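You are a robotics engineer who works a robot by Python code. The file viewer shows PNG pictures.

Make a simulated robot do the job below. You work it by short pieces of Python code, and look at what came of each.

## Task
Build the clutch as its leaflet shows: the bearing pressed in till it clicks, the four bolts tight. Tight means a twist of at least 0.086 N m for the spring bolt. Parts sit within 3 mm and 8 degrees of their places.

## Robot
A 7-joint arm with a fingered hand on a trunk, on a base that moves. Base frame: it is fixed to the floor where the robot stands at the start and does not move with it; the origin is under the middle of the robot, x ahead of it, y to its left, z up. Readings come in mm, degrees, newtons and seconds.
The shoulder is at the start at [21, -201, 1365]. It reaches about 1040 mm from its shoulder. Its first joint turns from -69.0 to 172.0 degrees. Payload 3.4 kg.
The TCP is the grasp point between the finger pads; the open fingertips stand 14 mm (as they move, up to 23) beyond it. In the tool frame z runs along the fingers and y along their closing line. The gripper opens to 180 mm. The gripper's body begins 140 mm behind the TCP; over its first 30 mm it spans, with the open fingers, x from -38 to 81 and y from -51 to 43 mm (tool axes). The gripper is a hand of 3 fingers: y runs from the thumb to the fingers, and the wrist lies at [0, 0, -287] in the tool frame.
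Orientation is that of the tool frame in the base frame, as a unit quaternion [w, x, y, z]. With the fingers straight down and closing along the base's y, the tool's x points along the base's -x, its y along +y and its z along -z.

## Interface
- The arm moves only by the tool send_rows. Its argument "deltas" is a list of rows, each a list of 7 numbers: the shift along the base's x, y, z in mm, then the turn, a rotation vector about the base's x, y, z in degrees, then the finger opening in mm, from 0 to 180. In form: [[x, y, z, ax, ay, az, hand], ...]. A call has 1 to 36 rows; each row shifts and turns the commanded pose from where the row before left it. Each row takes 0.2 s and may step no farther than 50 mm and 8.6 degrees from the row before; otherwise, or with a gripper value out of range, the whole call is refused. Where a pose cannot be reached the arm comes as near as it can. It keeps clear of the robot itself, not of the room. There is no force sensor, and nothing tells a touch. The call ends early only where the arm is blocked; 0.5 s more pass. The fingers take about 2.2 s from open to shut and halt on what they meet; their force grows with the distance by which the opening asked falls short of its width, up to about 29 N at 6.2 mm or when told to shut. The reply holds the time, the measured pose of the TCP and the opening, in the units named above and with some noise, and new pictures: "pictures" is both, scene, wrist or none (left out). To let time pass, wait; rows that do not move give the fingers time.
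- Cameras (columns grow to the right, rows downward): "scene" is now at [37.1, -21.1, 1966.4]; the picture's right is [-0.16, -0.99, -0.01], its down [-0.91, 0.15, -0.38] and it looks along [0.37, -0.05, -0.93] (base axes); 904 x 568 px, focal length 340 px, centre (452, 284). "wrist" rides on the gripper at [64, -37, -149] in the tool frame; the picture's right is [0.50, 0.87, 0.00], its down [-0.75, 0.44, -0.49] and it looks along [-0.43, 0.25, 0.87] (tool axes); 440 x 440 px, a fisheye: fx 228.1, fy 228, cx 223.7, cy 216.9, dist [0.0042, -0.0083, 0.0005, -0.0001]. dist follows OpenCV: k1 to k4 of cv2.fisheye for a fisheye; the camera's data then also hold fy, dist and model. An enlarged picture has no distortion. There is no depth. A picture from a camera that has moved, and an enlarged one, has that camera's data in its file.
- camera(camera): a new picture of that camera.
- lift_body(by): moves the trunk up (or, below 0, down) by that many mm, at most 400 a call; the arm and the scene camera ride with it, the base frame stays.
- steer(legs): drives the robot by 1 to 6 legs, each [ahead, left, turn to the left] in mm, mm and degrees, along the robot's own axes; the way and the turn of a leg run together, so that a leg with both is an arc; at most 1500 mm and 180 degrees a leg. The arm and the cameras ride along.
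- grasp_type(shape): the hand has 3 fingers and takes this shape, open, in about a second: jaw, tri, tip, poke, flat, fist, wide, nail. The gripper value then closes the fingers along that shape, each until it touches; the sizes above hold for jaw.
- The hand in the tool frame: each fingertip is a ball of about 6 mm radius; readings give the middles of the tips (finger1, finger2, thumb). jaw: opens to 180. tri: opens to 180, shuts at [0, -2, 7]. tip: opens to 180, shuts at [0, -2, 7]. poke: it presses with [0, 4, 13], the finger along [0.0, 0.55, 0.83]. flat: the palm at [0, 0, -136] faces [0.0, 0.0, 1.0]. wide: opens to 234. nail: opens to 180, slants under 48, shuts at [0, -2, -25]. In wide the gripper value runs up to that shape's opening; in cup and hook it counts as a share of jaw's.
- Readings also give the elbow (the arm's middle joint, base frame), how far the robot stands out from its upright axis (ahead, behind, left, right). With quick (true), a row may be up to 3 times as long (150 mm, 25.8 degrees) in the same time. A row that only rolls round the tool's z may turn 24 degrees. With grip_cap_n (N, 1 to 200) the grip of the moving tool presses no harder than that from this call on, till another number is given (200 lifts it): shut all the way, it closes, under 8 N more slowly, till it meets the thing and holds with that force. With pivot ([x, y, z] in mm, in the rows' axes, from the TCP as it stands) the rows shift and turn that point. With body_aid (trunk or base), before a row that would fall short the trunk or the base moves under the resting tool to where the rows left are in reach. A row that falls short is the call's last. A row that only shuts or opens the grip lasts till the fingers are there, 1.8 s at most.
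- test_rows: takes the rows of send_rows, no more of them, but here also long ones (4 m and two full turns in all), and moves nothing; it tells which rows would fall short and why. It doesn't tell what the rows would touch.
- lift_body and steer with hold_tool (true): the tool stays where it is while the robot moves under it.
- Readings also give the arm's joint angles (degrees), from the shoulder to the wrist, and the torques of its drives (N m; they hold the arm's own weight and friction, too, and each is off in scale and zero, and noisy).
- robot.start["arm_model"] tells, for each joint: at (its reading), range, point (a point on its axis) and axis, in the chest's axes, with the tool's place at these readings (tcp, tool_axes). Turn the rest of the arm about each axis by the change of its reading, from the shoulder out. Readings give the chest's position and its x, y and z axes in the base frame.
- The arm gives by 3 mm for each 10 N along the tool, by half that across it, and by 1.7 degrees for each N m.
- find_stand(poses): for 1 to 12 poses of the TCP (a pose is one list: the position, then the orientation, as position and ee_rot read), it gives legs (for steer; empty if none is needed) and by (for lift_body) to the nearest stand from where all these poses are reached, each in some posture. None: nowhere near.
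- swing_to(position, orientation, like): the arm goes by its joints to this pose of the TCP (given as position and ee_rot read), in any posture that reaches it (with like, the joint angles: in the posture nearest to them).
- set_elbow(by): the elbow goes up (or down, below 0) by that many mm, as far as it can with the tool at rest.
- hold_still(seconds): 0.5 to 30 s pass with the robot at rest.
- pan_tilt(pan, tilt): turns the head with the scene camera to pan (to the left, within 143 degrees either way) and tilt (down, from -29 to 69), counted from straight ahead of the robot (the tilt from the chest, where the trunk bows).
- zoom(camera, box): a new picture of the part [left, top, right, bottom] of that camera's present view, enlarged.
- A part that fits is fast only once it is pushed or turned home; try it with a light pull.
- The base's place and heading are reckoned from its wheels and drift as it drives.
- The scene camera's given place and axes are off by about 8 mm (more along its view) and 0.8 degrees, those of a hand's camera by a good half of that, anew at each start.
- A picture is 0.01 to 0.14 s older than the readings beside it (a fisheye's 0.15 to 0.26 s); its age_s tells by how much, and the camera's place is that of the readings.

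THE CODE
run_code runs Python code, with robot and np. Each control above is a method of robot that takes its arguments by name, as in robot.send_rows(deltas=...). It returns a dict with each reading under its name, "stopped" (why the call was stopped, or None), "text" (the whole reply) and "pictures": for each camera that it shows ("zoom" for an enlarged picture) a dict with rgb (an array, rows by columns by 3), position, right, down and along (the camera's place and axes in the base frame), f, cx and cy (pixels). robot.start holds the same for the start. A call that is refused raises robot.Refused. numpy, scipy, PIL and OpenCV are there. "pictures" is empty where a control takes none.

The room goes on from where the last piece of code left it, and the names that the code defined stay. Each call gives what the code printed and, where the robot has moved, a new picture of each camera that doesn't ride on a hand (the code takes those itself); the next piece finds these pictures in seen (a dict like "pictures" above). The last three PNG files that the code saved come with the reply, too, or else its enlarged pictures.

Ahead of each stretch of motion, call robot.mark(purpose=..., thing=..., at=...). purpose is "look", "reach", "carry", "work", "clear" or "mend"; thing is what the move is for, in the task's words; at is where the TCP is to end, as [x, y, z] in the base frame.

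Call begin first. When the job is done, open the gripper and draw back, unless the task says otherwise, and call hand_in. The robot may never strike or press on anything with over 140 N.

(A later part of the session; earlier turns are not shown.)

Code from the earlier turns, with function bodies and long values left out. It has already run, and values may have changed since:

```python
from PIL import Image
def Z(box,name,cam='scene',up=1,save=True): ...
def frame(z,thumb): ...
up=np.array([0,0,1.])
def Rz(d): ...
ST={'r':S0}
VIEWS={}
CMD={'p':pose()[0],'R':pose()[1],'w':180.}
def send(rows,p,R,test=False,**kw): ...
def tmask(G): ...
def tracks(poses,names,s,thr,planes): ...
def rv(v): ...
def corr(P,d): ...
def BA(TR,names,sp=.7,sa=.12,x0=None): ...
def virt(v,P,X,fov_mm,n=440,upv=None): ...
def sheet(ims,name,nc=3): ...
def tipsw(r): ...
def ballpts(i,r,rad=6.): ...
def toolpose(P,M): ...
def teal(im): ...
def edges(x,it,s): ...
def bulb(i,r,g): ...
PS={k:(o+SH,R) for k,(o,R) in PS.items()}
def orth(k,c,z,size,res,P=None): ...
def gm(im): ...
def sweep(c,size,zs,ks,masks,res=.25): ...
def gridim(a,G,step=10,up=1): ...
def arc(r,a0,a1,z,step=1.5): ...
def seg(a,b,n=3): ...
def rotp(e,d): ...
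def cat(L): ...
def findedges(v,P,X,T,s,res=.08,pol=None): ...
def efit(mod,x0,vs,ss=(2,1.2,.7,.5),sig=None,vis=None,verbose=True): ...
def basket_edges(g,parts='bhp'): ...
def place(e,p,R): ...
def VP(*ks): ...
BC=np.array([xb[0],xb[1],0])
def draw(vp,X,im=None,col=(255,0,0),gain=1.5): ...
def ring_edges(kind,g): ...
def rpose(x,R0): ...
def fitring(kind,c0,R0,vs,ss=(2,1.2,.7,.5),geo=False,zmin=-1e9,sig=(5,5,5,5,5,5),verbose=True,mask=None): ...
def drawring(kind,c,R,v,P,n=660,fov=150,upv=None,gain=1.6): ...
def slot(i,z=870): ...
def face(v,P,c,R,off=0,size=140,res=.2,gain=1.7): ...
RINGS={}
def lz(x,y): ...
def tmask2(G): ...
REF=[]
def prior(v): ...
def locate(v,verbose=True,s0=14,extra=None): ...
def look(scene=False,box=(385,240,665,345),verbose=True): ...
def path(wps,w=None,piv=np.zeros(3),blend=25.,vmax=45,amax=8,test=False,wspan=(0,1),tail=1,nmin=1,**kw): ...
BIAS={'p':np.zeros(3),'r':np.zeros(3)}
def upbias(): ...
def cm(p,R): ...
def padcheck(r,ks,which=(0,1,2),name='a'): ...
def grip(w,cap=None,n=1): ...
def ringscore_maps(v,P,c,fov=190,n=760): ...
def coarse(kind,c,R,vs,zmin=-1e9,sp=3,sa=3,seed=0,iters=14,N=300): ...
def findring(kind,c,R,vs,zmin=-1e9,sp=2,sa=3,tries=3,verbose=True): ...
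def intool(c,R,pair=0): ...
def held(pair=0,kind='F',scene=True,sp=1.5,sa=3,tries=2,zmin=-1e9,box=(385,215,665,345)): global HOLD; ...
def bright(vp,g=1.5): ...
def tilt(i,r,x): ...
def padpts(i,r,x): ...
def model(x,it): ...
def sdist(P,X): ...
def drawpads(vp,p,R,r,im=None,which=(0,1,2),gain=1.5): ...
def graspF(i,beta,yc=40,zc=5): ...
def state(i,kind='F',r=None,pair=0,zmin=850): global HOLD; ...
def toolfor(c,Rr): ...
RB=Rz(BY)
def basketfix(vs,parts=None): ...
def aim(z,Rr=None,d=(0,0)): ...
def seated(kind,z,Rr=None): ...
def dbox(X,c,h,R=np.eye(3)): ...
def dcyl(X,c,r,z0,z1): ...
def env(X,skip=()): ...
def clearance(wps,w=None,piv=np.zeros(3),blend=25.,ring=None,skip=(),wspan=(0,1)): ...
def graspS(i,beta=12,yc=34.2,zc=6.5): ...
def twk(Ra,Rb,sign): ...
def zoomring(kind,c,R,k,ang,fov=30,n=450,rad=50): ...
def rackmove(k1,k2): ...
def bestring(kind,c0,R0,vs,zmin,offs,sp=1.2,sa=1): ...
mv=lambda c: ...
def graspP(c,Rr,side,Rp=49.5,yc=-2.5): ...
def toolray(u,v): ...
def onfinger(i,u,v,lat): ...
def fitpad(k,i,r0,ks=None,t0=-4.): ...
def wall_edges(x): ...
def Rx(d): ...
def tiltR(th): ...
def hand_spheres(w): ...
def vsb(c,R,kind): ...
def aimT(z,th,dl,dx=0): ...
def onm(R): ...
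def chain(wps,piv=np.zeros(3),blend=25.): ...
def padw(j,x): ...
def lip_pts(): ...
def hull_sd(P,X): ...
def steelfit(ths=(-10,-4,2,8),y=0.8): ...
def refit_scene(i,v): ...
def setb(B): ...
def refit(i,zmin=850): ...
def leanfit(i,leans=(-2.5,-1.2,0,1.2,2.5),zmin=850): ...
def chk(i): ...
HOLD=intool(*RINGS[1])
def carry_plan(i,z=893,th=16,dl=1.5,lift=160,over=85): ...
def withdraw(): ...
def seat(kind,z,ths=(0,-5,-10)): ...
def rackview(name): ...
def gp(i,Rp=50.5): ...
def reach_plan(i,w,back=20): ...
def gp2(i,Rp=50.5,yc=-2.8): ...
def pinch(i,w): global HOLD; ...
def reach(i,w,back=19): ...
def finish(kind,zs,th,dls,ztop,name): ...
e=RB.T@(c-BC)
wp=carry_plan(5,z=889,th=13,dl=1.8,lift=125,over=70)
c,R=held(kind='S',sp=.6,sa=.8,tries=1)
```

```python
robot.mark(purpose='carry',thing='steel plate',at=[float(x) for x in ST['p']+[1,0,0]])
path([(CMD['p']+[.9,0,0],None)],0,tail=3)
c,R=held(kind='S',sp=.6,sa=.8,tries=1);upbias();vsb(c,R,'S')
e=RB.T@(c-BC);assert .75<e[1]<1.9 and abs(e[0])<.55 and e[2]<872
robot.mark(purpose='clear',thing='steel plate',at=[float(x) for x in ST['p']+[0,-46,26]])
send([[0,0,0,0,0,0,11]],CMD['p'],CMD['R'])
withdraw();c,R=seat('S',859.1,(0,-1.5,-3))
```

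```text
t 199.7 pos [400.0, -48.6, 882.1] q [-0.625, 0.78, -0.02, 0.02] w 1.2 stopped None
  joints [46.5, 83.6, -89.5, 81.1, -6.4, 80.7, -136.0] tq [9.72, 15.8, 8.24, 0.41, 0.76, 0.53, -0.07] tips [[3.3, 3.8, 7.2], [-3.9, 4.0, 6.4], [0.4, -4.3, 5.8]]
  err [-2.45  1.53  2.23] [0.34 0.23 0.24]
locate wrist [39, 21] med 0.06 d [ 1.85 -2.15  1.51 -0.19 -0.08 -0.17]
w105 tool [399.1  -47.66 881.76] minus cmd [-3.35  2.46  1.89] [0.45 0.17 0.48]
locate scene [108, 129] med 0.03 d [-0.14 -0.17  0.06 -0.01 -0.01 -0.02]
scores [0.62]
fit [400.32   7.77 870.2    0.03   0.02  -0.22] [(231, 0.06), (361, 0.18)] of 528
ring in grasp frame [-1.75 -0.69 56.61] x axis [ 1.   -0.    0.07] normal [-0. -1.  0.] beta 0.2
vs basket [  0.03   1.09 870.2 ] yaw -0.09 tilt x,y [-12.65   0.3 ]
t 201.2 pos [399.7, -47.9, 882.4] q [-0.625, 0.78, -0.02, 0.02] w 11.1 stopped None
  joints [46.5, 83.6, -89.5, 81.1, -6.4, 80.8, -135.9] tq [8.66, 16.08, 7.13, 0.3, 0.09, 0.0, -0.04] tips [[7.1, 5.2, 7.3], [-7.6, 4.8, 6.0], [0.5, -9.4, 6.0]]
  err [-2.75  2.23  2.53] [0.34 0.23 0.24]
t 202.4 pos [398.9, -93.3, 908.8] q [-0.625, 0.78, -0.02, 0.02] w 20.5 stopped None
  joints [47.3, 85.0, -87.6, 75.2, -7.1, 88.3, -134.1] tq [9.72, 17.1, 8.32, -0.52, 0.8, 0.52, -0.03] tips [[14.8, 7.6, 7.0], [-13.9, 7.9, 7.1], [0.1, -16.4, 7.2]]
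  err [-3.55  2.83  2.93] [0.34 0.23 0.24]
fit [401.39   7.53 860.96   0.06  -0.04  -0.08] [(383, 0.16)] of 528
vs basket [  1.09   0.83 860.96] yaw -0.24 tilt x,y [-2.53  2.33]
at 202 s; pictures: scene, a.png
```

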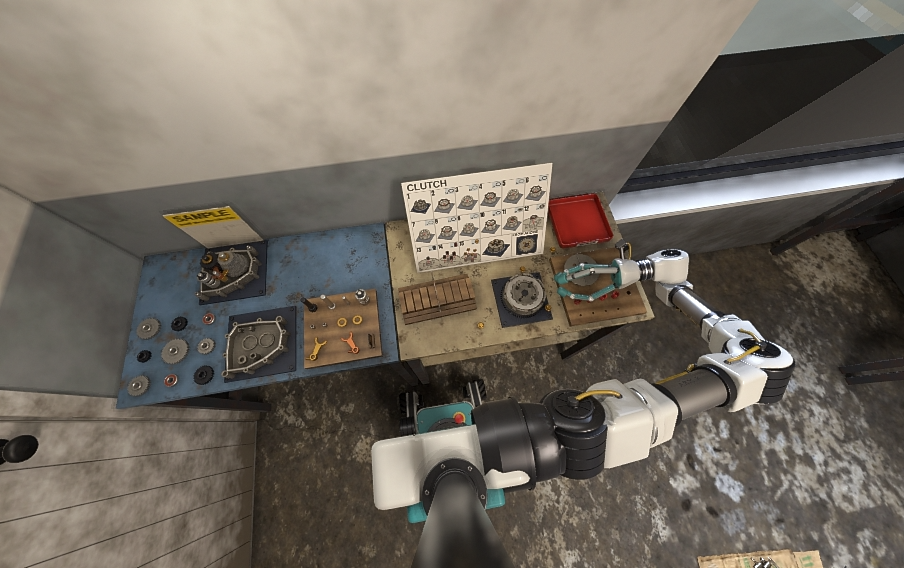

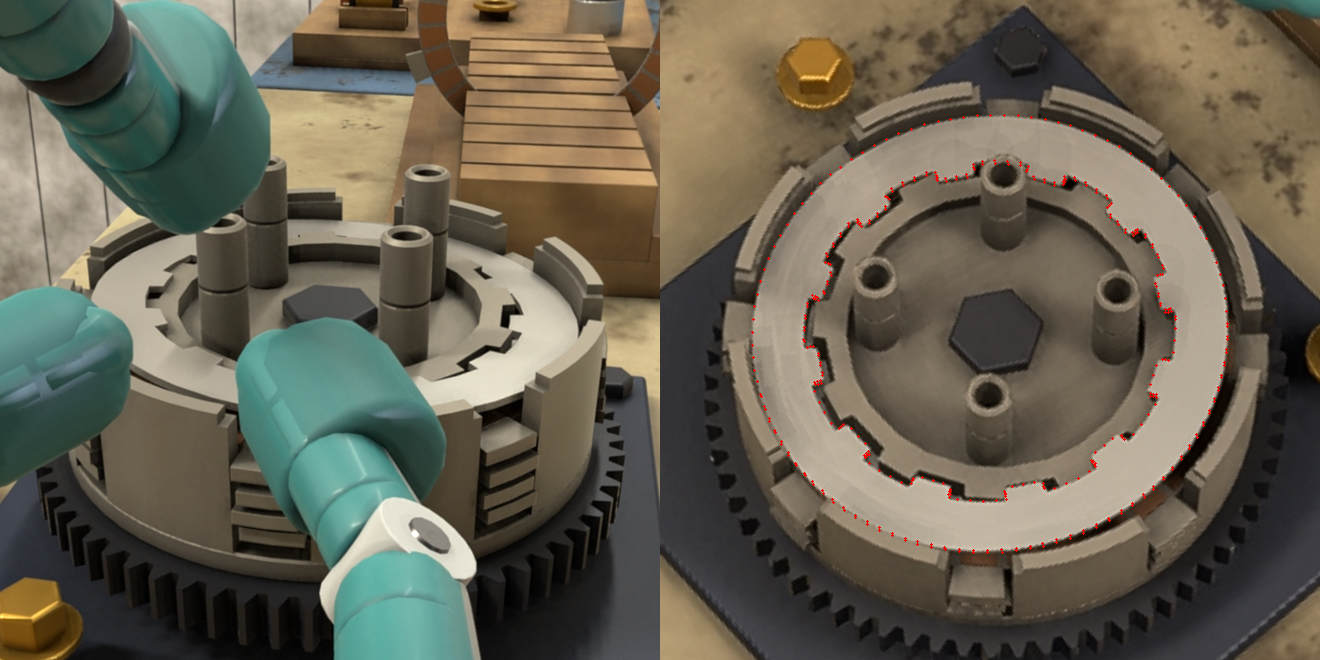

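```python
vs=VP(ST['k'],ST['ks'])
c,R=findring('S',c+[0,0,1],R,vs,sp=1,sa=1,tries=3);vsb(c,R,'S');cS,RS=c,R
ims=[drawring('S',c,R,*vs[0],fov=130,upv=up,gain=1.3),drawring('S',c,R,*vs[1],fov=130,upv=up,gain=1.)]
sheet(ims,'a',2)
Y=(arc(42.26,0,345,0,15)[0]@R.T+c-BC)@RB
for y in Y[::2]: print(round(np.degrees(np.arctan2(y[1],y[0]))),round(np.hypot(y[0],y[1]),2),round(y[2]-.8,2))
```

```text
scores [0.6, 0.6, 0.6]
fit [401.28   7.63 861.3    0.23  -0.03  -0.04] [(224, 0.12), (383, 0.16)] of 528
vs basket [  0.98   0.93 861.3 ] yaw -0.29 tilt x,y [-2.65  2.64]
1 43.2 858.56
31 43.5 857.82
62 43.46 857.87
92 43.1 858.68
123 42.48 860.02
155 41.74 861.51
-173 41.11 862.69
-141 40.82 863.24
-108 40.99 862.99
-76 41.54 862.01
-45 42.28 860.59
-14 42.95 859.14
at 202 s; pictures: a.png
```

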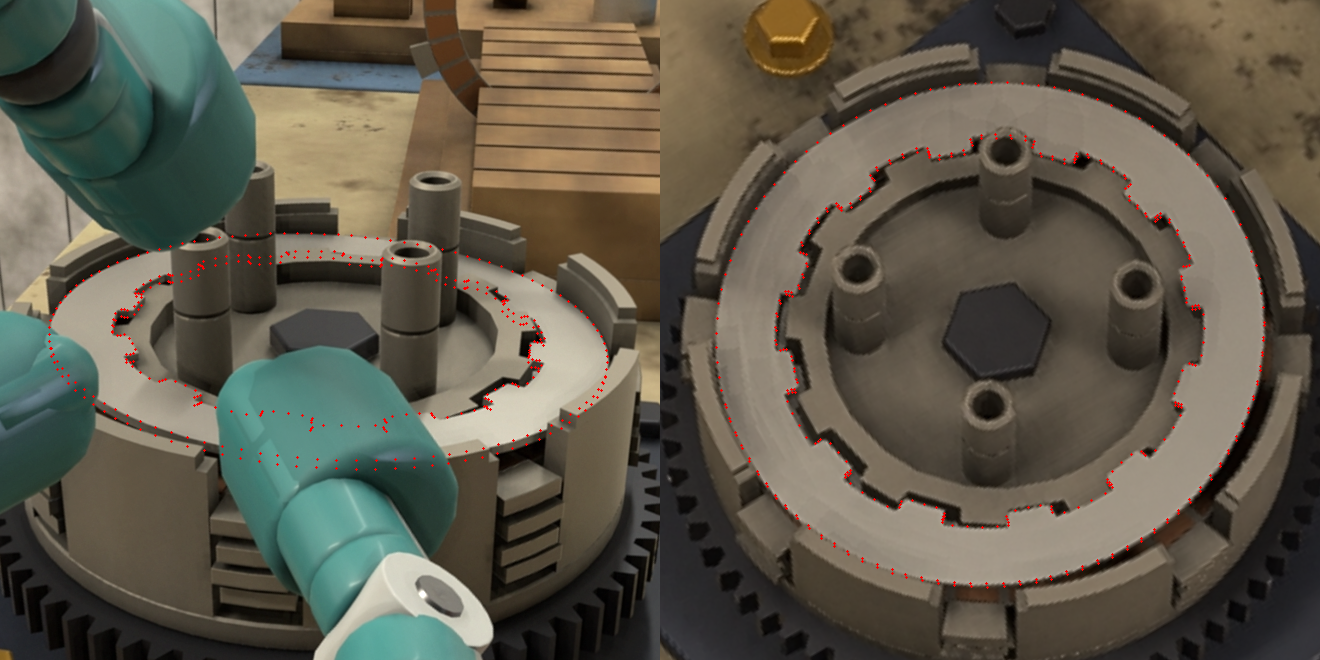

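```python
Gp=RB@frame([0,np.cos(np.radians(75)),-np.sin(np.radians(75))],up);bt=np.array([-.7,3.4,7])
def tipat(x,y,z): return cm(BC+RB@[x,y,0]+[0,0,z]-Gp@bt,Gp)
setb(dict(p=np.array([-3,2,2.2]),r=np.array([.3,0,.5])))
wp=[tipat(0,-42,905),tipat(0,-31.5,880)]
clearance(wp,0,blend=12,skip=('posts',),wspan=(0,.5))
fn=chain(wp+[tipat(0,-31.5,868.3),tipat(-1.5,-37,868.3)],blend=12);POST=np.array([BC+RB@Rz(45+90*k)@[26.92,0,0] for k in range(4)])
def postclear(fn,w):
    m=99
    for s in np.linspace(0,1,60):
        p,R=fn(s);S=hand_spheres(w);X=p+BIAS['p']+S[:,:3]@R.T
        for q in POST: m=min(m,(dcyl(X,q,4.6,800,887)-S[:,3]).min())
    return m
print(postclear(fn,0),postclear(fn,10))
robot.mark(purpose='mend',thing='steel plate',at=[float(x) for x in tipat(-1.5,-37,868.3)[0]])
path(wp,0,blend=12,wspan=(0,.5),tail=4)
look(True);upbias();print(BIAS)
tips=ST['p']+np.array(ST['r']['fingertips'])@ST['R'].T;print('tips',(tips-BC)@RB)
vs=VP(ST['k'],ST['ks'])
sheet([bright(virt(*vs[0],BC+[0,-20,862],130,660,up),1.3),bright(virt(*vs[1],BC+[0,0,862],150,660,up),1.2)],'a',2)
```

```text
clearance [((6.3, 1.0, 0), 'basket')]
6.812555649580302 5.984432297190478
t 205.3 pos [400.8, -22.3, 886.7] q [-0.131, 0.991, 0.009, -0.002] w 0.0 stopped None
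  joints [61.2, 84.2, -65.3, 112.1, -82.2, 78.2, -65.4] tq [10.73, 9.73, 10.0, 1.55, 1.09, -0.26, -0.11] tips [[3.5, 2.6, 7.6], [-3.1, 2.7, 7.3], [0.3, -3.0, 6.0]]
  err [-3.89  3.03  1.26] [0.36 0.09 0.27]
locate wrist [48, 1] med 0.03 d [-0.64 -1.34 -0.24 -0.11  0.02 -0.39]
w107 tool [401.03 -21.73 886.41] minus cmd [-3.66  3.6   0.97] [0.34 0.05 0.68]
locate scene [119, 54] med 0.03 d [ 0.1  -0.01  0.17 -0.01 -0.03 -0.01]
{'p': array([-3.66,  3.6 ,  0.97]), 'r': array([0.34, 0.05, 0.68])}
tips [[  3.57 -28.94 878.39]
 [ -3.03 -29.14 878.66]
 [  0.36 -23.96 881.39]]
at 205 s; pictures: scene, a.png
```

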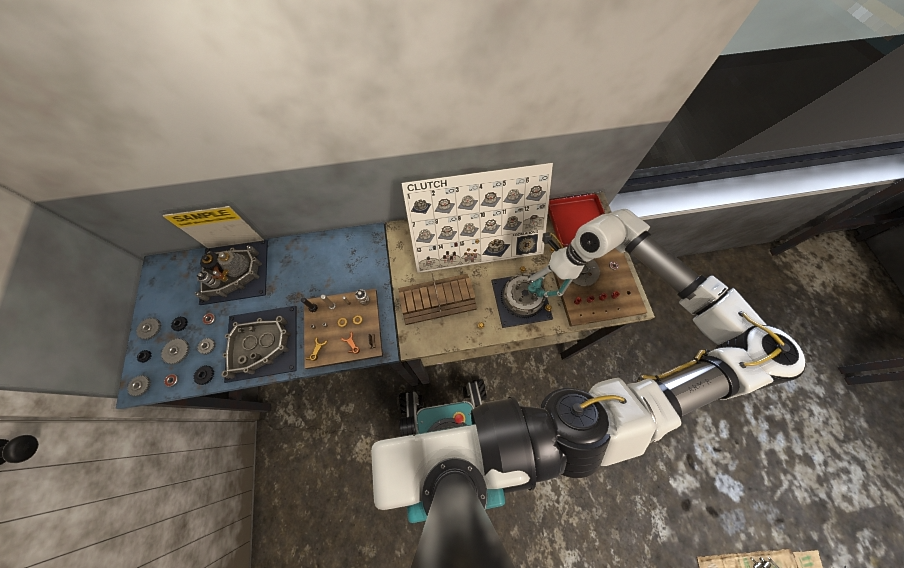

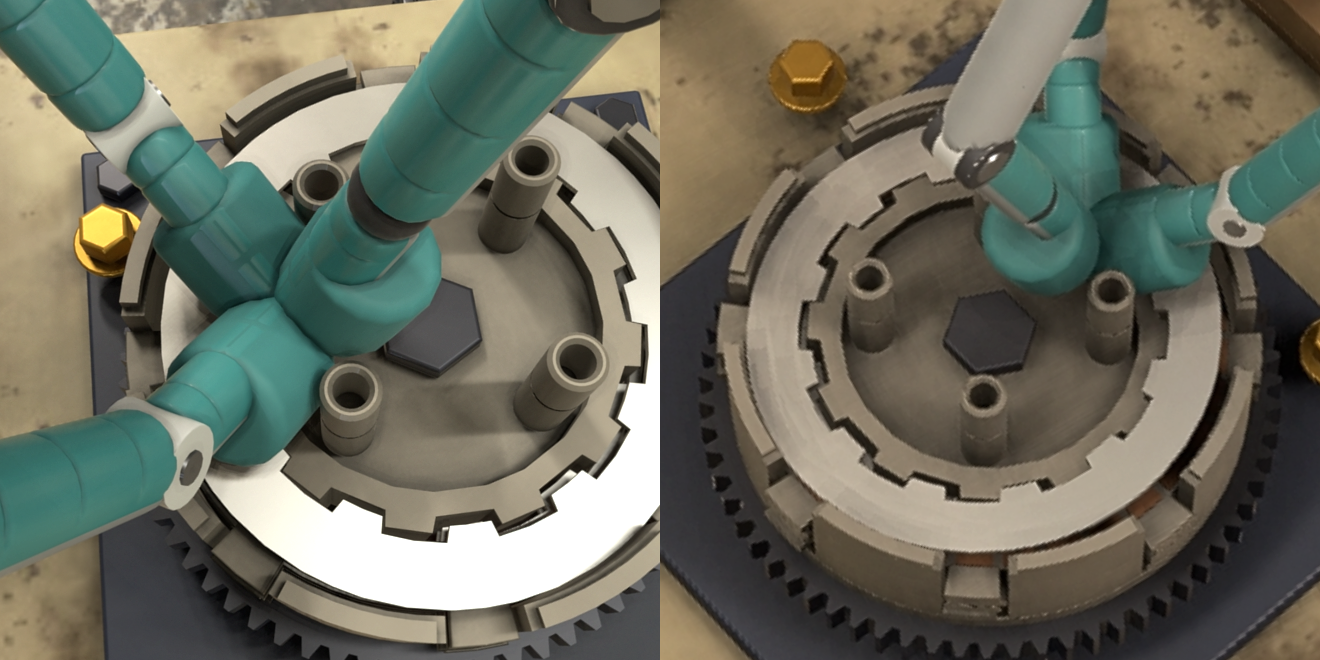

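```python
bt=np.array([.2,2.8,7.3])
path([tipat(0,-31,868.2),tipat(-1.5,-37,868.4)],0,blend=1,vmax=4,tail=3)
look(True)
tips=ST['p']+np.array(ST['r']['fingertips'])@ST['R'].T;print('tips',(tips-BC)@RB)
vs=VP(ST['k'],ST['ks'])
rs=[coarse('S',c0,R0,vs,-1e9,.8,1,0,iters=18) for c0,R0 in ((cS,RS),(BC+[0,0,859.1],RB))];print([r[2] for r in rs])
c,R,s=max(rs,key=lambda r:r[2]);c,R=fitring('S',c,R,vs,ss=(.8,.5,.4),sig=(2,)*6);vsb(c,R,'S')
sheet([drawring('S',c,R,*vs[0],fov=130,upv=up,gain=1.3),drawring('S',c,R,*vs[1],fov=130,upv=up,gain=1.2)],'a',2)
```

```text
t 207.2 pos [400.6, -30.2, 876.9] q [-0.131, 0.991, 0.006, -0.002] w 0.0 stopped None
  joints [60.0, 85.0, -65.8, 111.3, -82.1, 76.7, -66.7] tq [11.01, 10.21, 9.87, 1.66, 0.95, -0.19, -0.02] tips [[3.3, 0.9, 7.4], [-1.2, 3.5, 6.3], [0.3, 0.7, 3.6]]
  err [-2.48  2.93  1.69] [0.4  0.19 0.11]
locate wrist [45, 0] med 0.03 d [-1.21 -1.87  0.81 -0.04  0.11 -0.33]
w108 tool [399.99 -29.69 877.11] minus cmd [-3.1   3.45  1.9 ] [0.52 0.18 0.38]
locate scene [120, 54] med 0.03 d [ 0.11 -0.1   0.08 -0.01 -0.02 -0.01]
tips [[  2.15 -35.3  869.72]
 [ -2.37 -38.07 870.12]
 [ -0.85 -36.08 873.45]]
[np.float64(0.5476302401273503), np.float64(0.5468594844784929)]
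fit [400.64   6.35 858.19  -0.24  -0.13   0.03] [(212, 0.09), (310, 0.14)] of 528
vs basket [  0.31  -0.33 858.19] yaw 0.56 tilt x,y [-0.17 -0.26]
at 207 s; pictures: scene, a.png
```

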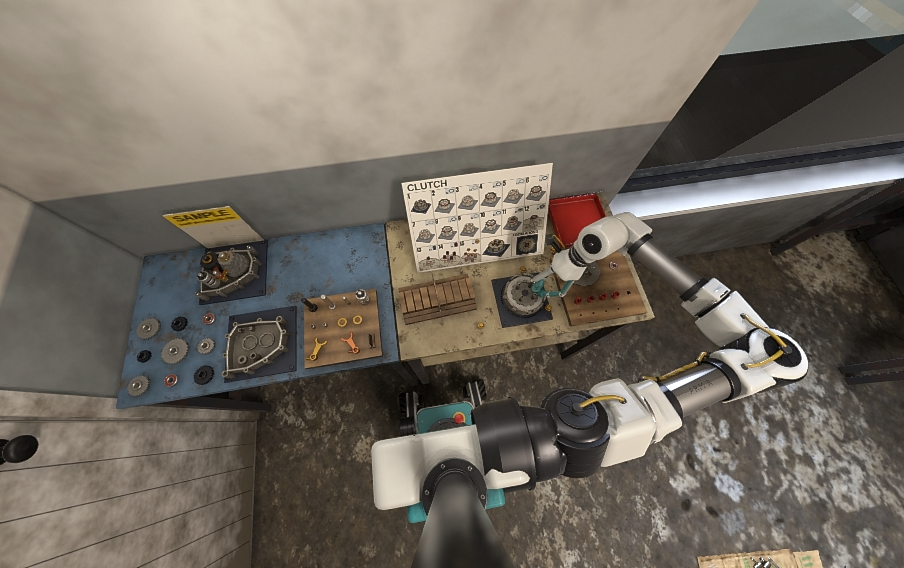

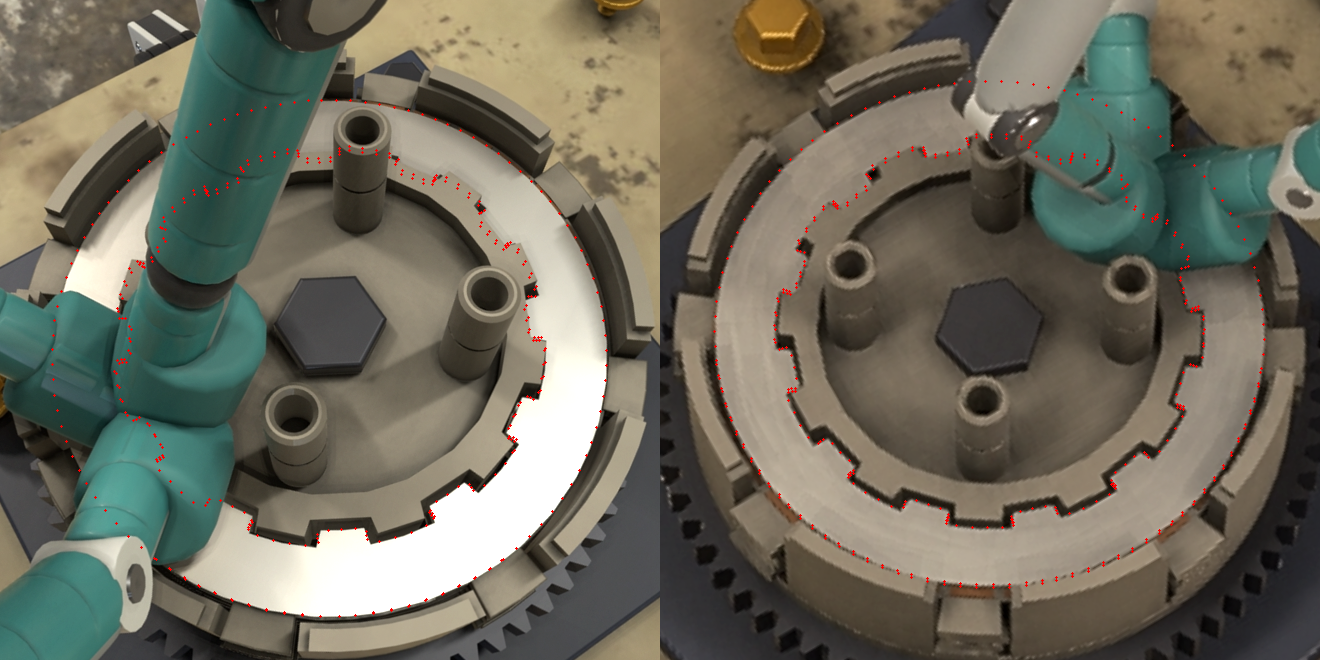

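```python
c4,R4=RINGS[4];RINGS[4]=(np.array([439.0,268.3,873.2]),RINGS[3][1].copy())
pg,Gg,ay,_=gp2(4);setb(dict(p=np.array([-4.8,2.8,2.8]),r=np.array([.3,.05,.5])))
wp=[(CMD['p']+[0,-5,70],None),cm(pg-ay*19+[0,-25,50],Gg),cm(pg-ay*19,Gg)]
clearance(wp,20,blend=25,wspan=(.12,.5))
robot.mark(purpose='reach',thing='friction plate',at=[float(x) for x in pg])
path(wp,20,blend=25,wspan=(.12,.5),tail=3)
look(True);upbias();print(BIAS,ST['r']['elbow'])
leanfit(4,(-2.5,-1.2,0,1.2,2.5))
```

```text
clearance [((-11.6, 0.0, 29), 'posts'), ((-3.3, 0.0, 14), 'basket'), ((6.4, 1.0, 14), 'plate4')]
t 210.0 pos [411.6, 263.5, 943.8] q [-0.006, 0.98, 0.038, 0.196] w 19.2 stopped None
  joints [84.8, 33.6, -77.7, 131.3, -113.4, 100.8, -1.7] tq [18.38, 0.11, 8.6, 0.67, 0.5, -0.01, 0.0] tips [[13.5, 7.9, 7.9], [-13.7, 8.1, 7.8], [-0.2, -16.5, 7.6]]
  err [-3.04  3.22  2.81] [0.12 0.1  0.2 ]
locate wrist [67, 50] med 0.05 d [-1.53  0.64 -1.3   0.12  0.04 -0.47]
w109 tool [410.63 263.19 945.14] minus cmd [-4.01  2.91  4.15] [0.34 0.04 0.69]
locate scene [121, 1] med 0.02 d [ 0.21  0.09  0.02 -0.   -0.03 -0.01]
{'p': array([-4.01,  2.91,  4.15]), 'r': array([0.34, 0.04, 0.69])} [369.7, -88.3, 1171.6]
-2.5 [438.94 269.72 873.8 ] lean -1.72 0.26
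-1.2 [438.93 269.69 873.7 ] lean -1.74 0.26
0 [438.92 269.67 873.61] lean -1.74 0.26
1.2 [438.93 269.68 873.68] lean -1.75 0.26
2.5 [438.95 269.7  873.71] lean -1.72 0.26
ring in grasp frame [-1.04 -4.   77.02] x axis [ 1.   -0.01 -0.  ] normal [-0.01 -1.    0.03] beta 1.7
at 210 s; pictures: scene, a.png
```

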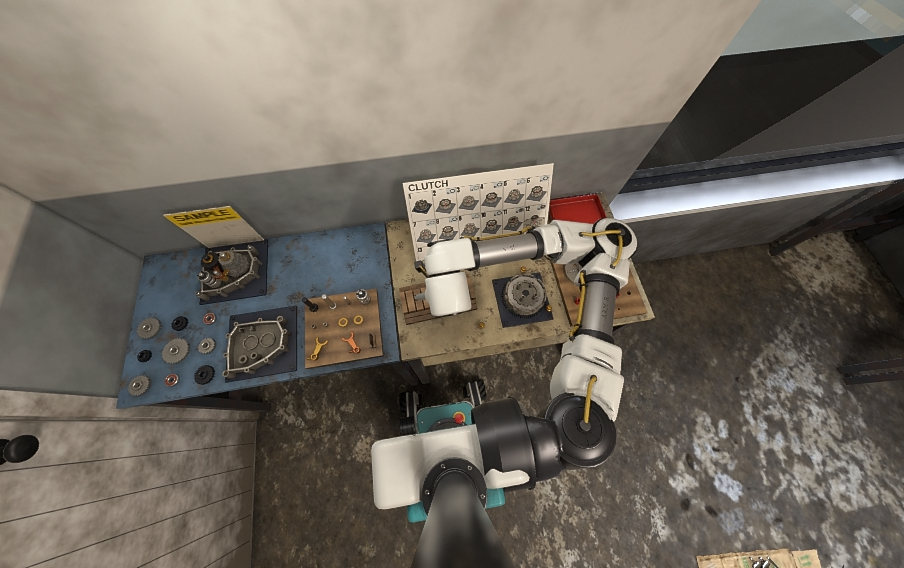

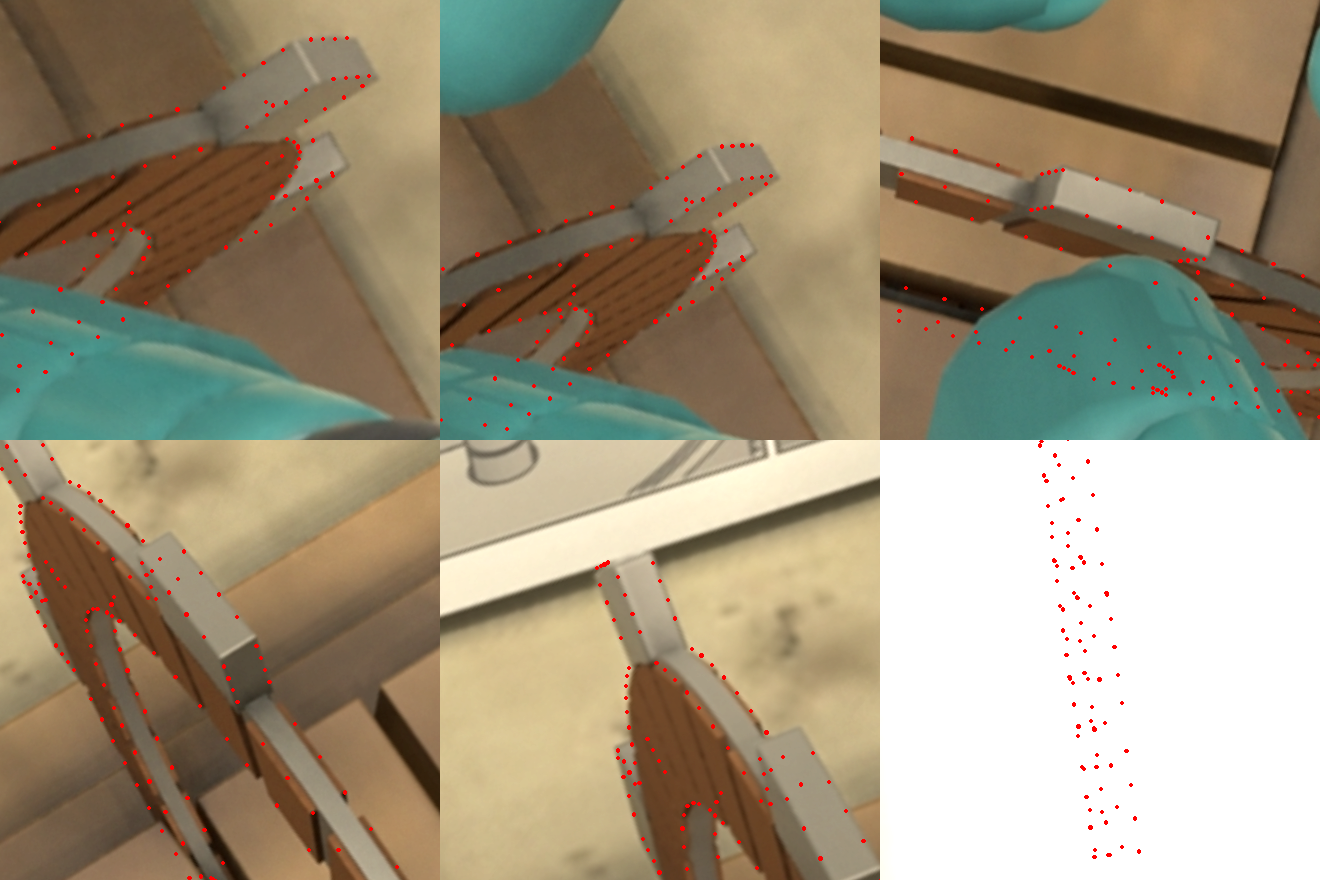

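```python
BIAS['p']=np.array([-4.8,3.2,3.2])
pinch(4,20)
assert abs(HOLD[0][1]+2)<2.5 and abs(HOLD[0][2]-57)<3 and ST['r']['width']<5
BB=dict(p=np.array([-3.3,2.5,2.3]),r=np.array([.35,0,.4]))
wp=carry_plan(4,z=889,th=12.3,dl=1.3,lift=105,over=65)
clearance(wp,0,piv=HOLD[0],blend=35,ring=(*HOLD,61.9))
robot.mark(purpose='carry',thing='friction plate',at=[float(x) for x in aimT(872.4,12.2,1.2)[0]])
path(wp,0,piv=HOLD[0],blend=35,tail=3)
c,R=held(kind='F',sp=1.2,sa=2);upbias();vsb(c,R,'F');print(BIAS)
```

```text
t 211.1 pos [418.4, 264.6, 925.4] q [-0.007, 0.98, 0.035, 0.198] w 19.2 stopped None
  joints [83.2, 33.6, -79.2, 130.3, -116.2, 99.6, -2.0] tq [18.54, 0.85, 8.81, 1.25, 0.41, -0.2, -0.07] tips [[13.5, 7.9, 7.9], [-13.7, 8.1, 7.8], [-0.2, -16.5, 7.6]]
  err [-3.29  2.81  1.96] [0.33 0.08 0.1 ]
t 212.4 pos [418.3, 264.5, 925.2] q [-0.007, 0.98, 0.035, 0.198] w 3.7 stopped None
  joints [83.2, 33.6, -79.2, 130.4, -116.2, 99.5, -2.1] tq [18.77, 0.66, 8.82, 1.06, 0.44, -0.09, -0.03] tips [[3.3, 3.3, 6.1], [-3.4, 3.5, 6.4], [-0.8, -6.0, 6.3]]
  err [-3.39  2.71  1.76] [0.33 0.08 0.1 ]
locate wrist [76, 38] med 0.05 d [-2.37  0.16 -0.88  0.12  0.05 -0.41]
w110 tool [416.6  265.56 926.73] minus cmd [-5.08  3.77  3.29] [0.31 0.14 0.52]
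ring in grasp frame [ 0.28 -2.37 57.65] x axis [ 1.   -0.01 -0.  ] normal [-0.01 -1.    0.03] beta 1.5
locate wrist [76, 38] med 0.05 d [-2.37  0.17 -0.88  0.12  0.06 -0.41]
w111 tool [416.6  265.56 926.73] minus cmd [-5.09  3.77  3.29] [0.31 0.14 0.52]
scores [0.54, 0.54, 0.54]
fit [437.   268.79 873.76  -0.28  -0.     0.44] [(180, 0.15)] of 464
ring in grasp frame [-1.52 -1.64 56.81] x axis [ 1.   -0.    0.03] normal [-0.   -1.    0.01] beta 0.7
moved [-1.92 -0.89  0.08]
clearance [((-22.1, 0.02, 56), 'rack'), ((-10.5, 0.0, 58), 'rackbase'), ((6.3, 1.0, 56), 'basket'), ((9.5, 0.0, 58), 'table'), ((11.6, 1.0, 14), 'posts')]
t 216.1 pos [401.3, -46.1, 896.0] q [-0.63, 0.777, -0.004, 0.007] w 3.4 stopped None
  joints [47.9, 83.1, -88.4, 80.2, -8.2, 83.4, -133.7] tq [10.3, 15.69, 8.58, 0.56, 0.68, 0.43, -0.02] tips [[3.4, 3.0, 6.2], [-3.5, 2.8, 6.0], [-0.8, -6.0, 6.3]]
  err [-3.32  4.42 -0.48] [-0.02 -0.21  0.02]
locate wrist [43, 28] med 0.05 d [-0.09 -2.43  0.97 -0.21 -0.22 -0.27]
w112 tool [400.57 -46.69 898.03] minus cmd [-4.05  3.83  1.55] [ 0.17 -0.17  0.2 ]
locate scene [107, 129] med 0.03 d [-0.11 -0.06  0.11 -0.01 -0.02 -0.02]
scores [0.65, 0.65]
fit [398.7    9.52 888.49  -0.     0.04   0.04] [(243, 0.1), (305, 0.17)] of 464
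ring in grasp frame [-2.58 -2.09 56.95] x axis [ 1.   -0.01  0.04] normal [-0.01 -1.   -0.01] beta 0.6
vs basket [ -1.55   2.88 888.49] yaw 0.65 tilt x,y [-11.16  -0.6 ]
{'p': array([-4.05,  3.83,  1.55]), 'r': array([ 0.17, -0.17,  0.2 ])}
at 216 s; pictures: scene, a.png
```

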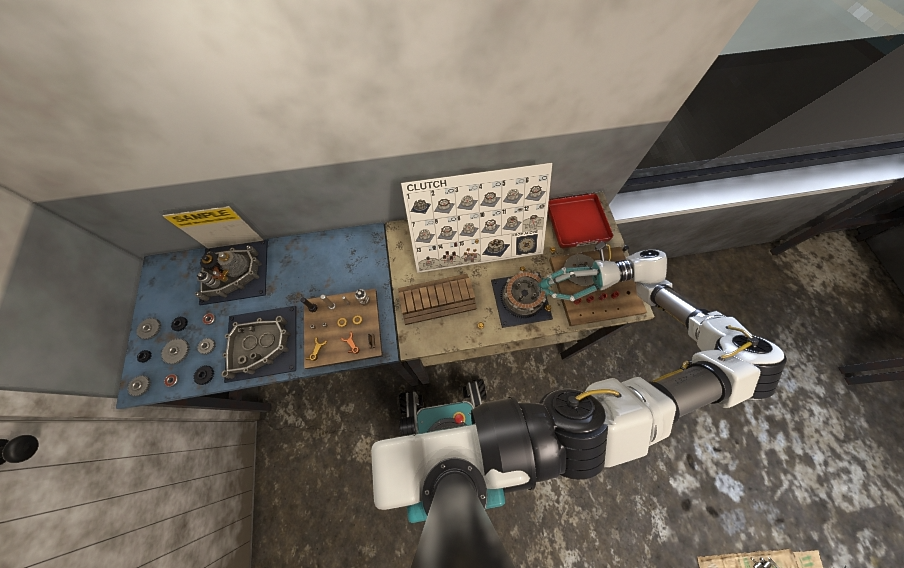

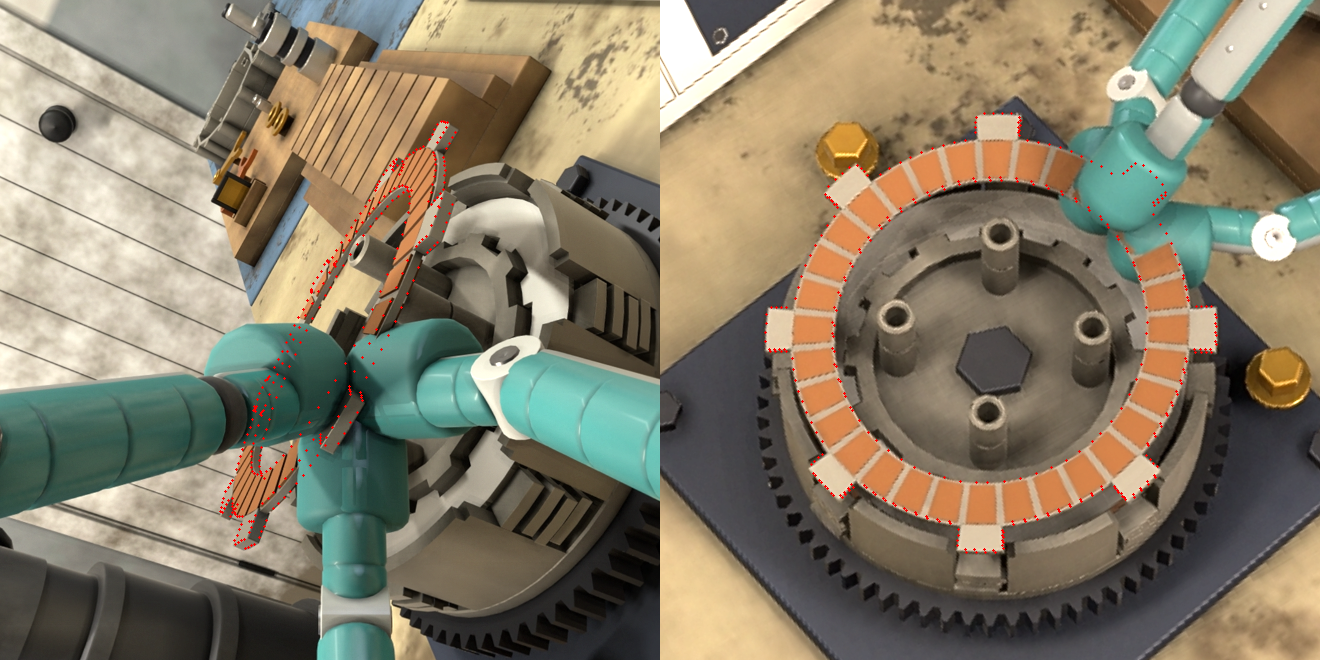

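```python
BIAS['p']=np.array([-3.5,3.1,2.0]);BIAS['r']=np.array([.3,0,.35])
finish('F',(884,872.5),12.2,(1.1,1.1),862.0,'friction plate')
```

```text
t 217.8 pos [402.2, -48.9, 883.1] q [-0.623, 0.782, -0.01, 0.008] w 3.4 stopped None
  joints [47.1, 82.3, -88.6, 79.1, -8.5, 82.5, -134.3] tq [9.77, 15.98, 8.33, 0.47, 0.72, 0.48, -0.06] tips [[3.4, 3.0, 6.2], [-3.5, 2.8, 6.0], [-0.8, -6.0, 6.3]]
  err [-2.85  2.47  2.04] [ 0.17 -0.13  0.26]
locate wrist [42, 18] med 0.06 d [-1.12 -1.55  0.1  -0.25 -0.12 -0.22]
w113 tool [402.16 -47.9  882.65] minus cmd [-2.88  3.46  1.59] [ 0.11 -0.18  0.55]
locate scene [107, 129] med 0.03 d [-0.04 -0.09  0.12 -0.01 -0.02 -0.02]
scores [0.62]
fit [400.99   7.86 872.08  -0.1   -0.01  -0.02] [(243, 0.12), (305, 0.16)] of 464
ring in grasp frame [-2.33 -2.21 56.67] x axis [ 1.   -0.01  0.04] normal [-0.01 -1.   -0.01] beta 0.6
vs basket [  0.7    1.16 872.08] yaw 0.13 tilt x,y [-12.38  -0.2 ]
t 219.3 pos [402.1, -49.0, 883.3] q [-0.623, 0.782, -0.01, 0.008] w 9.9 stopped None
  joints [47.1, 82.3, -88.5, 79.1, -8.5, 82.6, -134.3] tq [9.87, 15.9, 8.01, 0.29, 0.55, 0.42, -0.04] tips [[6.5, 4.6, 6.7], [-7.2, 4.9, 7.2], [0.2, -9.6, 4.9]]
  err [-2.95  2.37  2.24] [ 0.17 -0.13  0.26]
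t 220.6 pos [403.2, -95.3, 908.7] q [-0.623, 0.782, -0.01, 0.008] w 21.0 stopped None
  joints [54.4, 83.7, -93.6, 73.3, -8.3, 90.1, -133.1] tq [9.77, 14.93, 8.25, -0.51, 0.85, 0.52, -0.07] tips [[14.3, 7.8, 7.2], [-14.4, 7.3, 6.9], [0.1, -16.0, 7.2]]
  err [-1.85  2.07  1.64] [ 0.17 -0.13  0.26]
fit [398.47   7.37 862.19  -0.61  -0.61  -0.06] [(293, 0.15)] of 464
vs basket [ -1.84   0.73 862.19] yaw 0.2 tilt x,y [-0.01  0.07]
at 221 s; pictures: scene, a.png
```

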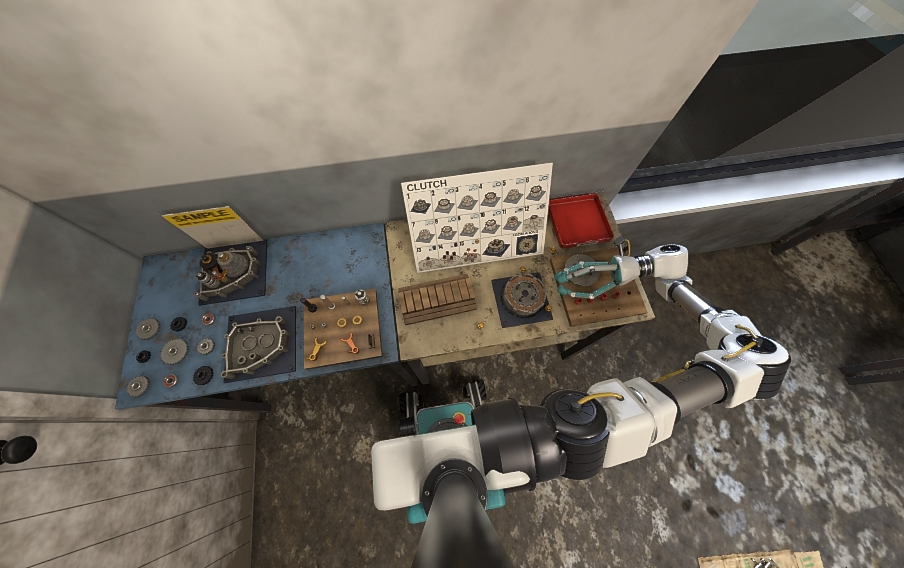

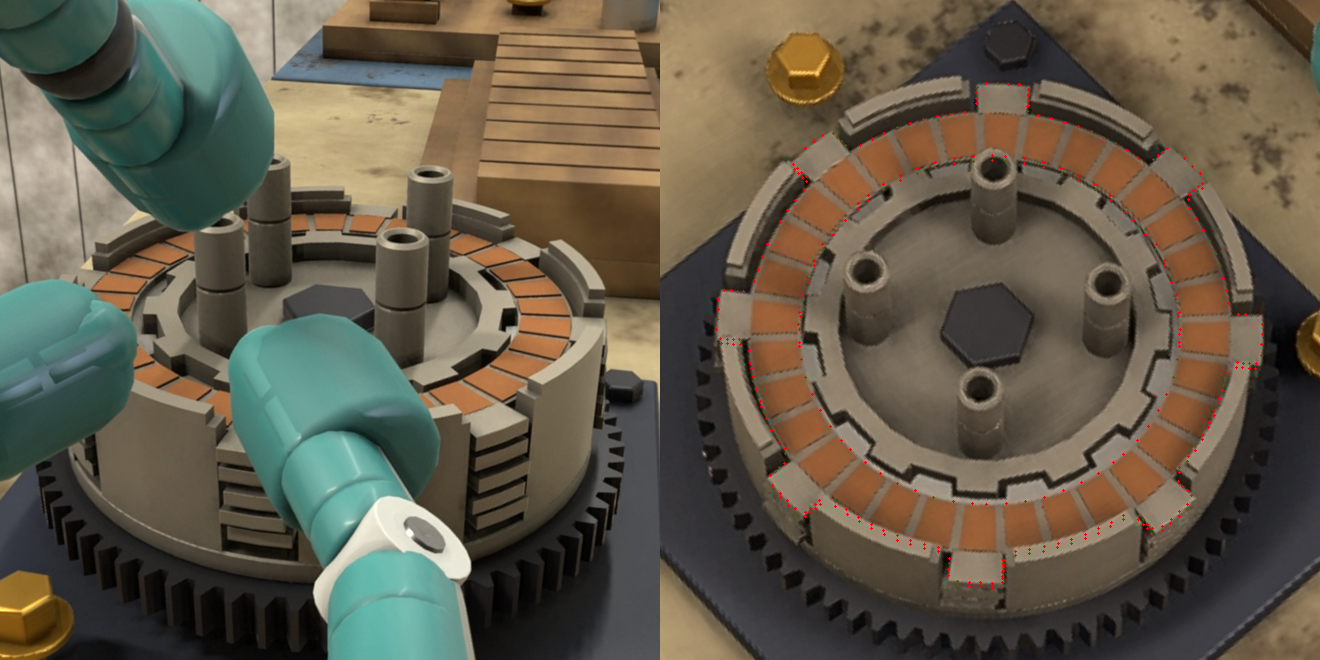

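```python
vs=VP(ST['k'],ST['ks'])
c,R=findring('F',BC+[0,0,860.5],RB,vs,sp=.8,sa=.6,tries=2);vsb(c,R,'F')
p1=Z([490,205,550,265],'l1',save=False);p2=Z([410,235,490,280],'l2',save=False);p3=Z([550,235,665,330],'b1',save=False)
Image.fromarray(p1['rgb']).save('a.png');Image.fromarray(p2['rgb']).save('b.png');Image.fromarray(p3['rgb']).save('c.png')
print(p1['rgb'].shape)
```

```text
scores [0.46, 0.46]
fit [399.18   6.68 860.04   0.01  -0.14   0.  ] [(173, 0.12), (291, 0.19)] of 464
vs basket [ -1.13   0.03 860.04] yaw 0.23 tilt x,y [ 0.06 -0.03]
(568, 904, 3)
at 221 s; pictures: a.png, b.png, c.png
```

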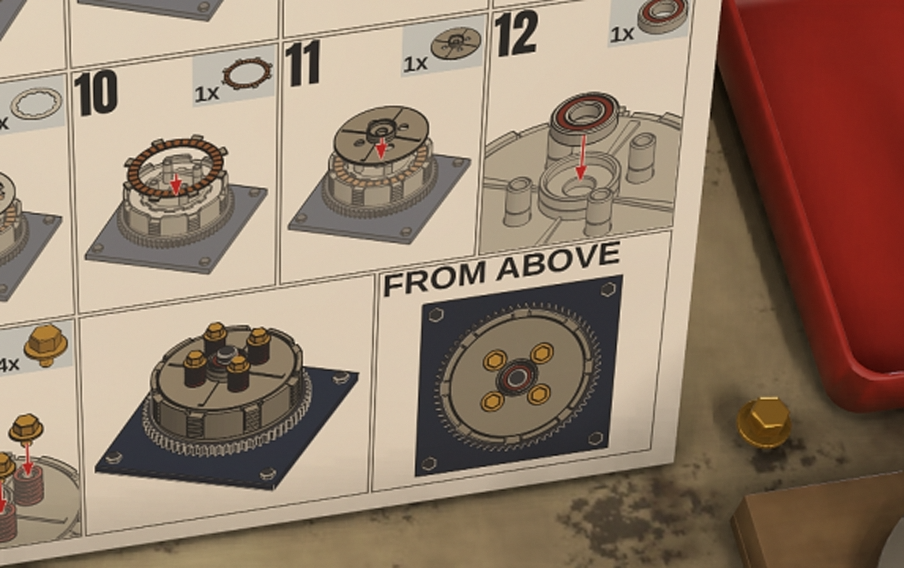

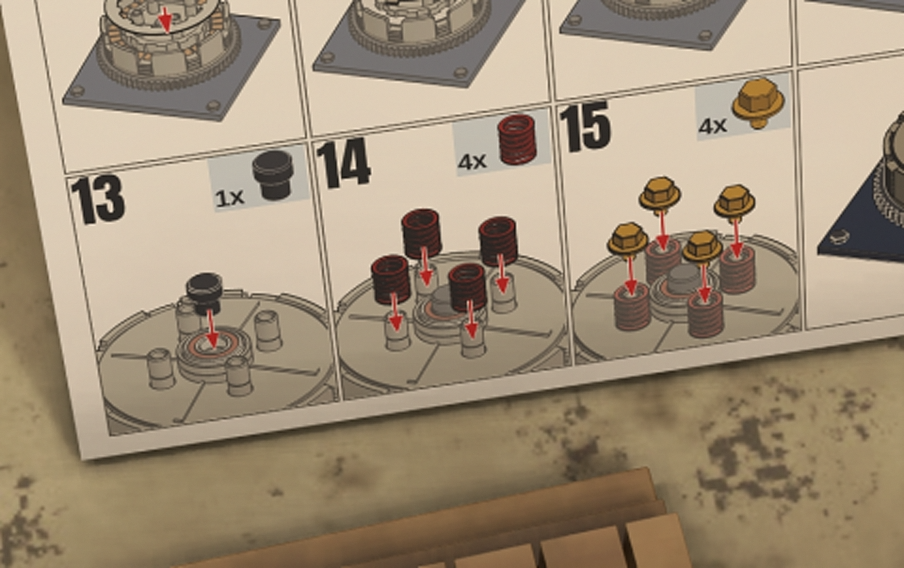

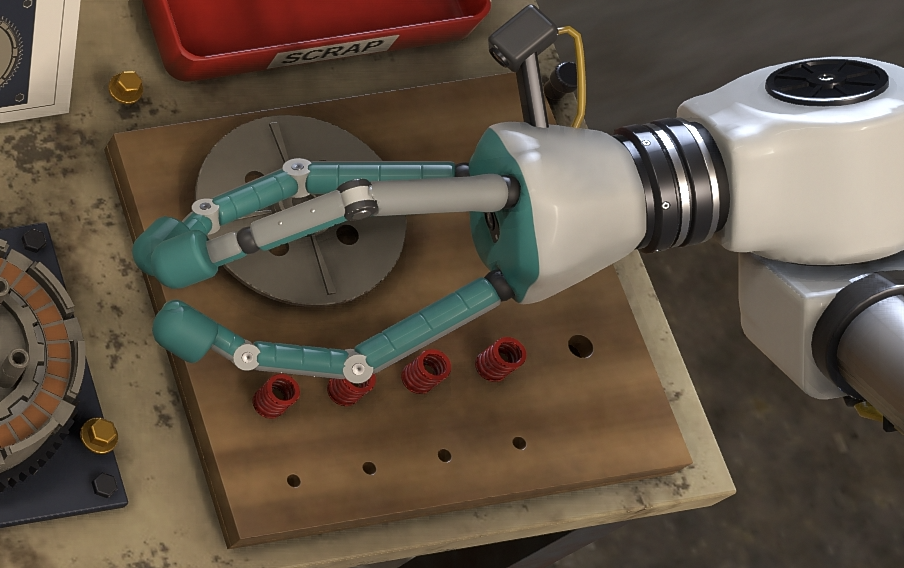

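```python
for G,I,cs in REF: print(G.shape,G[0,0],G[-1,-1],len(cs))
for j in robot.start['arm_model']['joints'] if 'joints' in robot.start['arm_model'] else [robot.start['arm_model']]: print(j)
ims=[];ks=[]
for k in ['s0','s1','s2','s3','s4','s5','w0','w1','w2','w3','w4','w5']:
    if k in VIEWS and k in PS:
        ims.append(bright(virt(VIEWS[k],PS[k],[440,-240,825],330,330,up),1.3));ks.append(k)
print(ks);sheet(ims,'a',4)
```

```text
(720, 1920, 3) [620.   560.   799.59] [ 260.5  -399.5   799.59] 156
(620, 920, 3) [ 692.   350.  1075.6] [536.99 -98.99 790.45] 220
{'at': [99.6, 75.18, -89.09, 98.77, -86.35, 99.6, 113.96], 'range': [[-66.0, 170.0], [-23.0, 147.0], [-147.0, 147.0], [2.0, 144.0], [-164.0, 164.0], [-115.0, 115.0], [-172.0, 172.0]], 'point': [[17.1, -118.0, 1.3], [17.1, -192.9, 1.7], [46.2, -304.5, 7.4], [144.6, -556.6, 26.2], [259.6, -540.4, 47.7], [450.3, -382.8, 87.4], [450.6, -383.4, 32.4]], 'axis': [[0.0, -1.0, 0.0059], [0.1689, -0.0058, -0.9856], [0.2521, -0.9665, 0.0489], [-0.184, 0.0017, 0.9829], [0.9005, 0.4012, 0.1678], [-0.405, 0.9142, -0.0127], [0.0061, -0.0112, -0.9999]], 'slides': [False, False, False, False, False, False, False], 'tcp': [452.0, -386.0, -199.8], 'tool_axes': [[-1.0, 0.0011, -0.0061], [0.0012, 0.9999, -0.0112], [0.0061, -0.0112, -0.9999]]}
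['s0', 's1', 's2', 's4', 's5', 'w0', 'w1', 'w2', 'w3', 'w4', 'w5']
at 221 s; pictures: a.png
```

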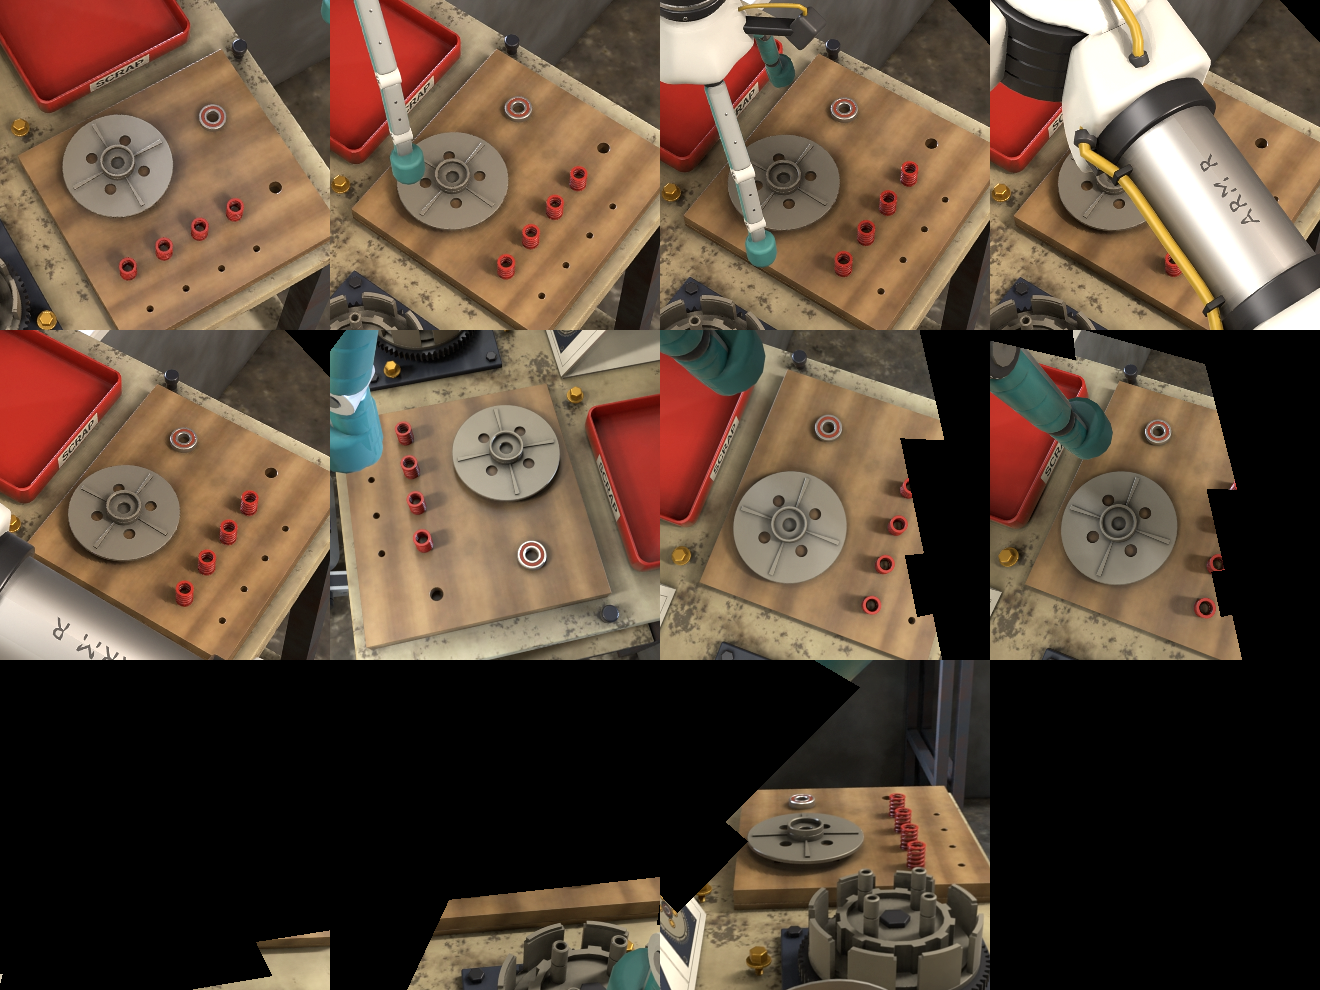

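```python
ims=[bright(virt(VIEWS[k],PS[k],[455,-197,832],130,660,up),1.4) for k in ('w0','w1','w5','s5')]
sheet(ims,'a',2)
```

```text
at 221 s; pictures: a.png
```

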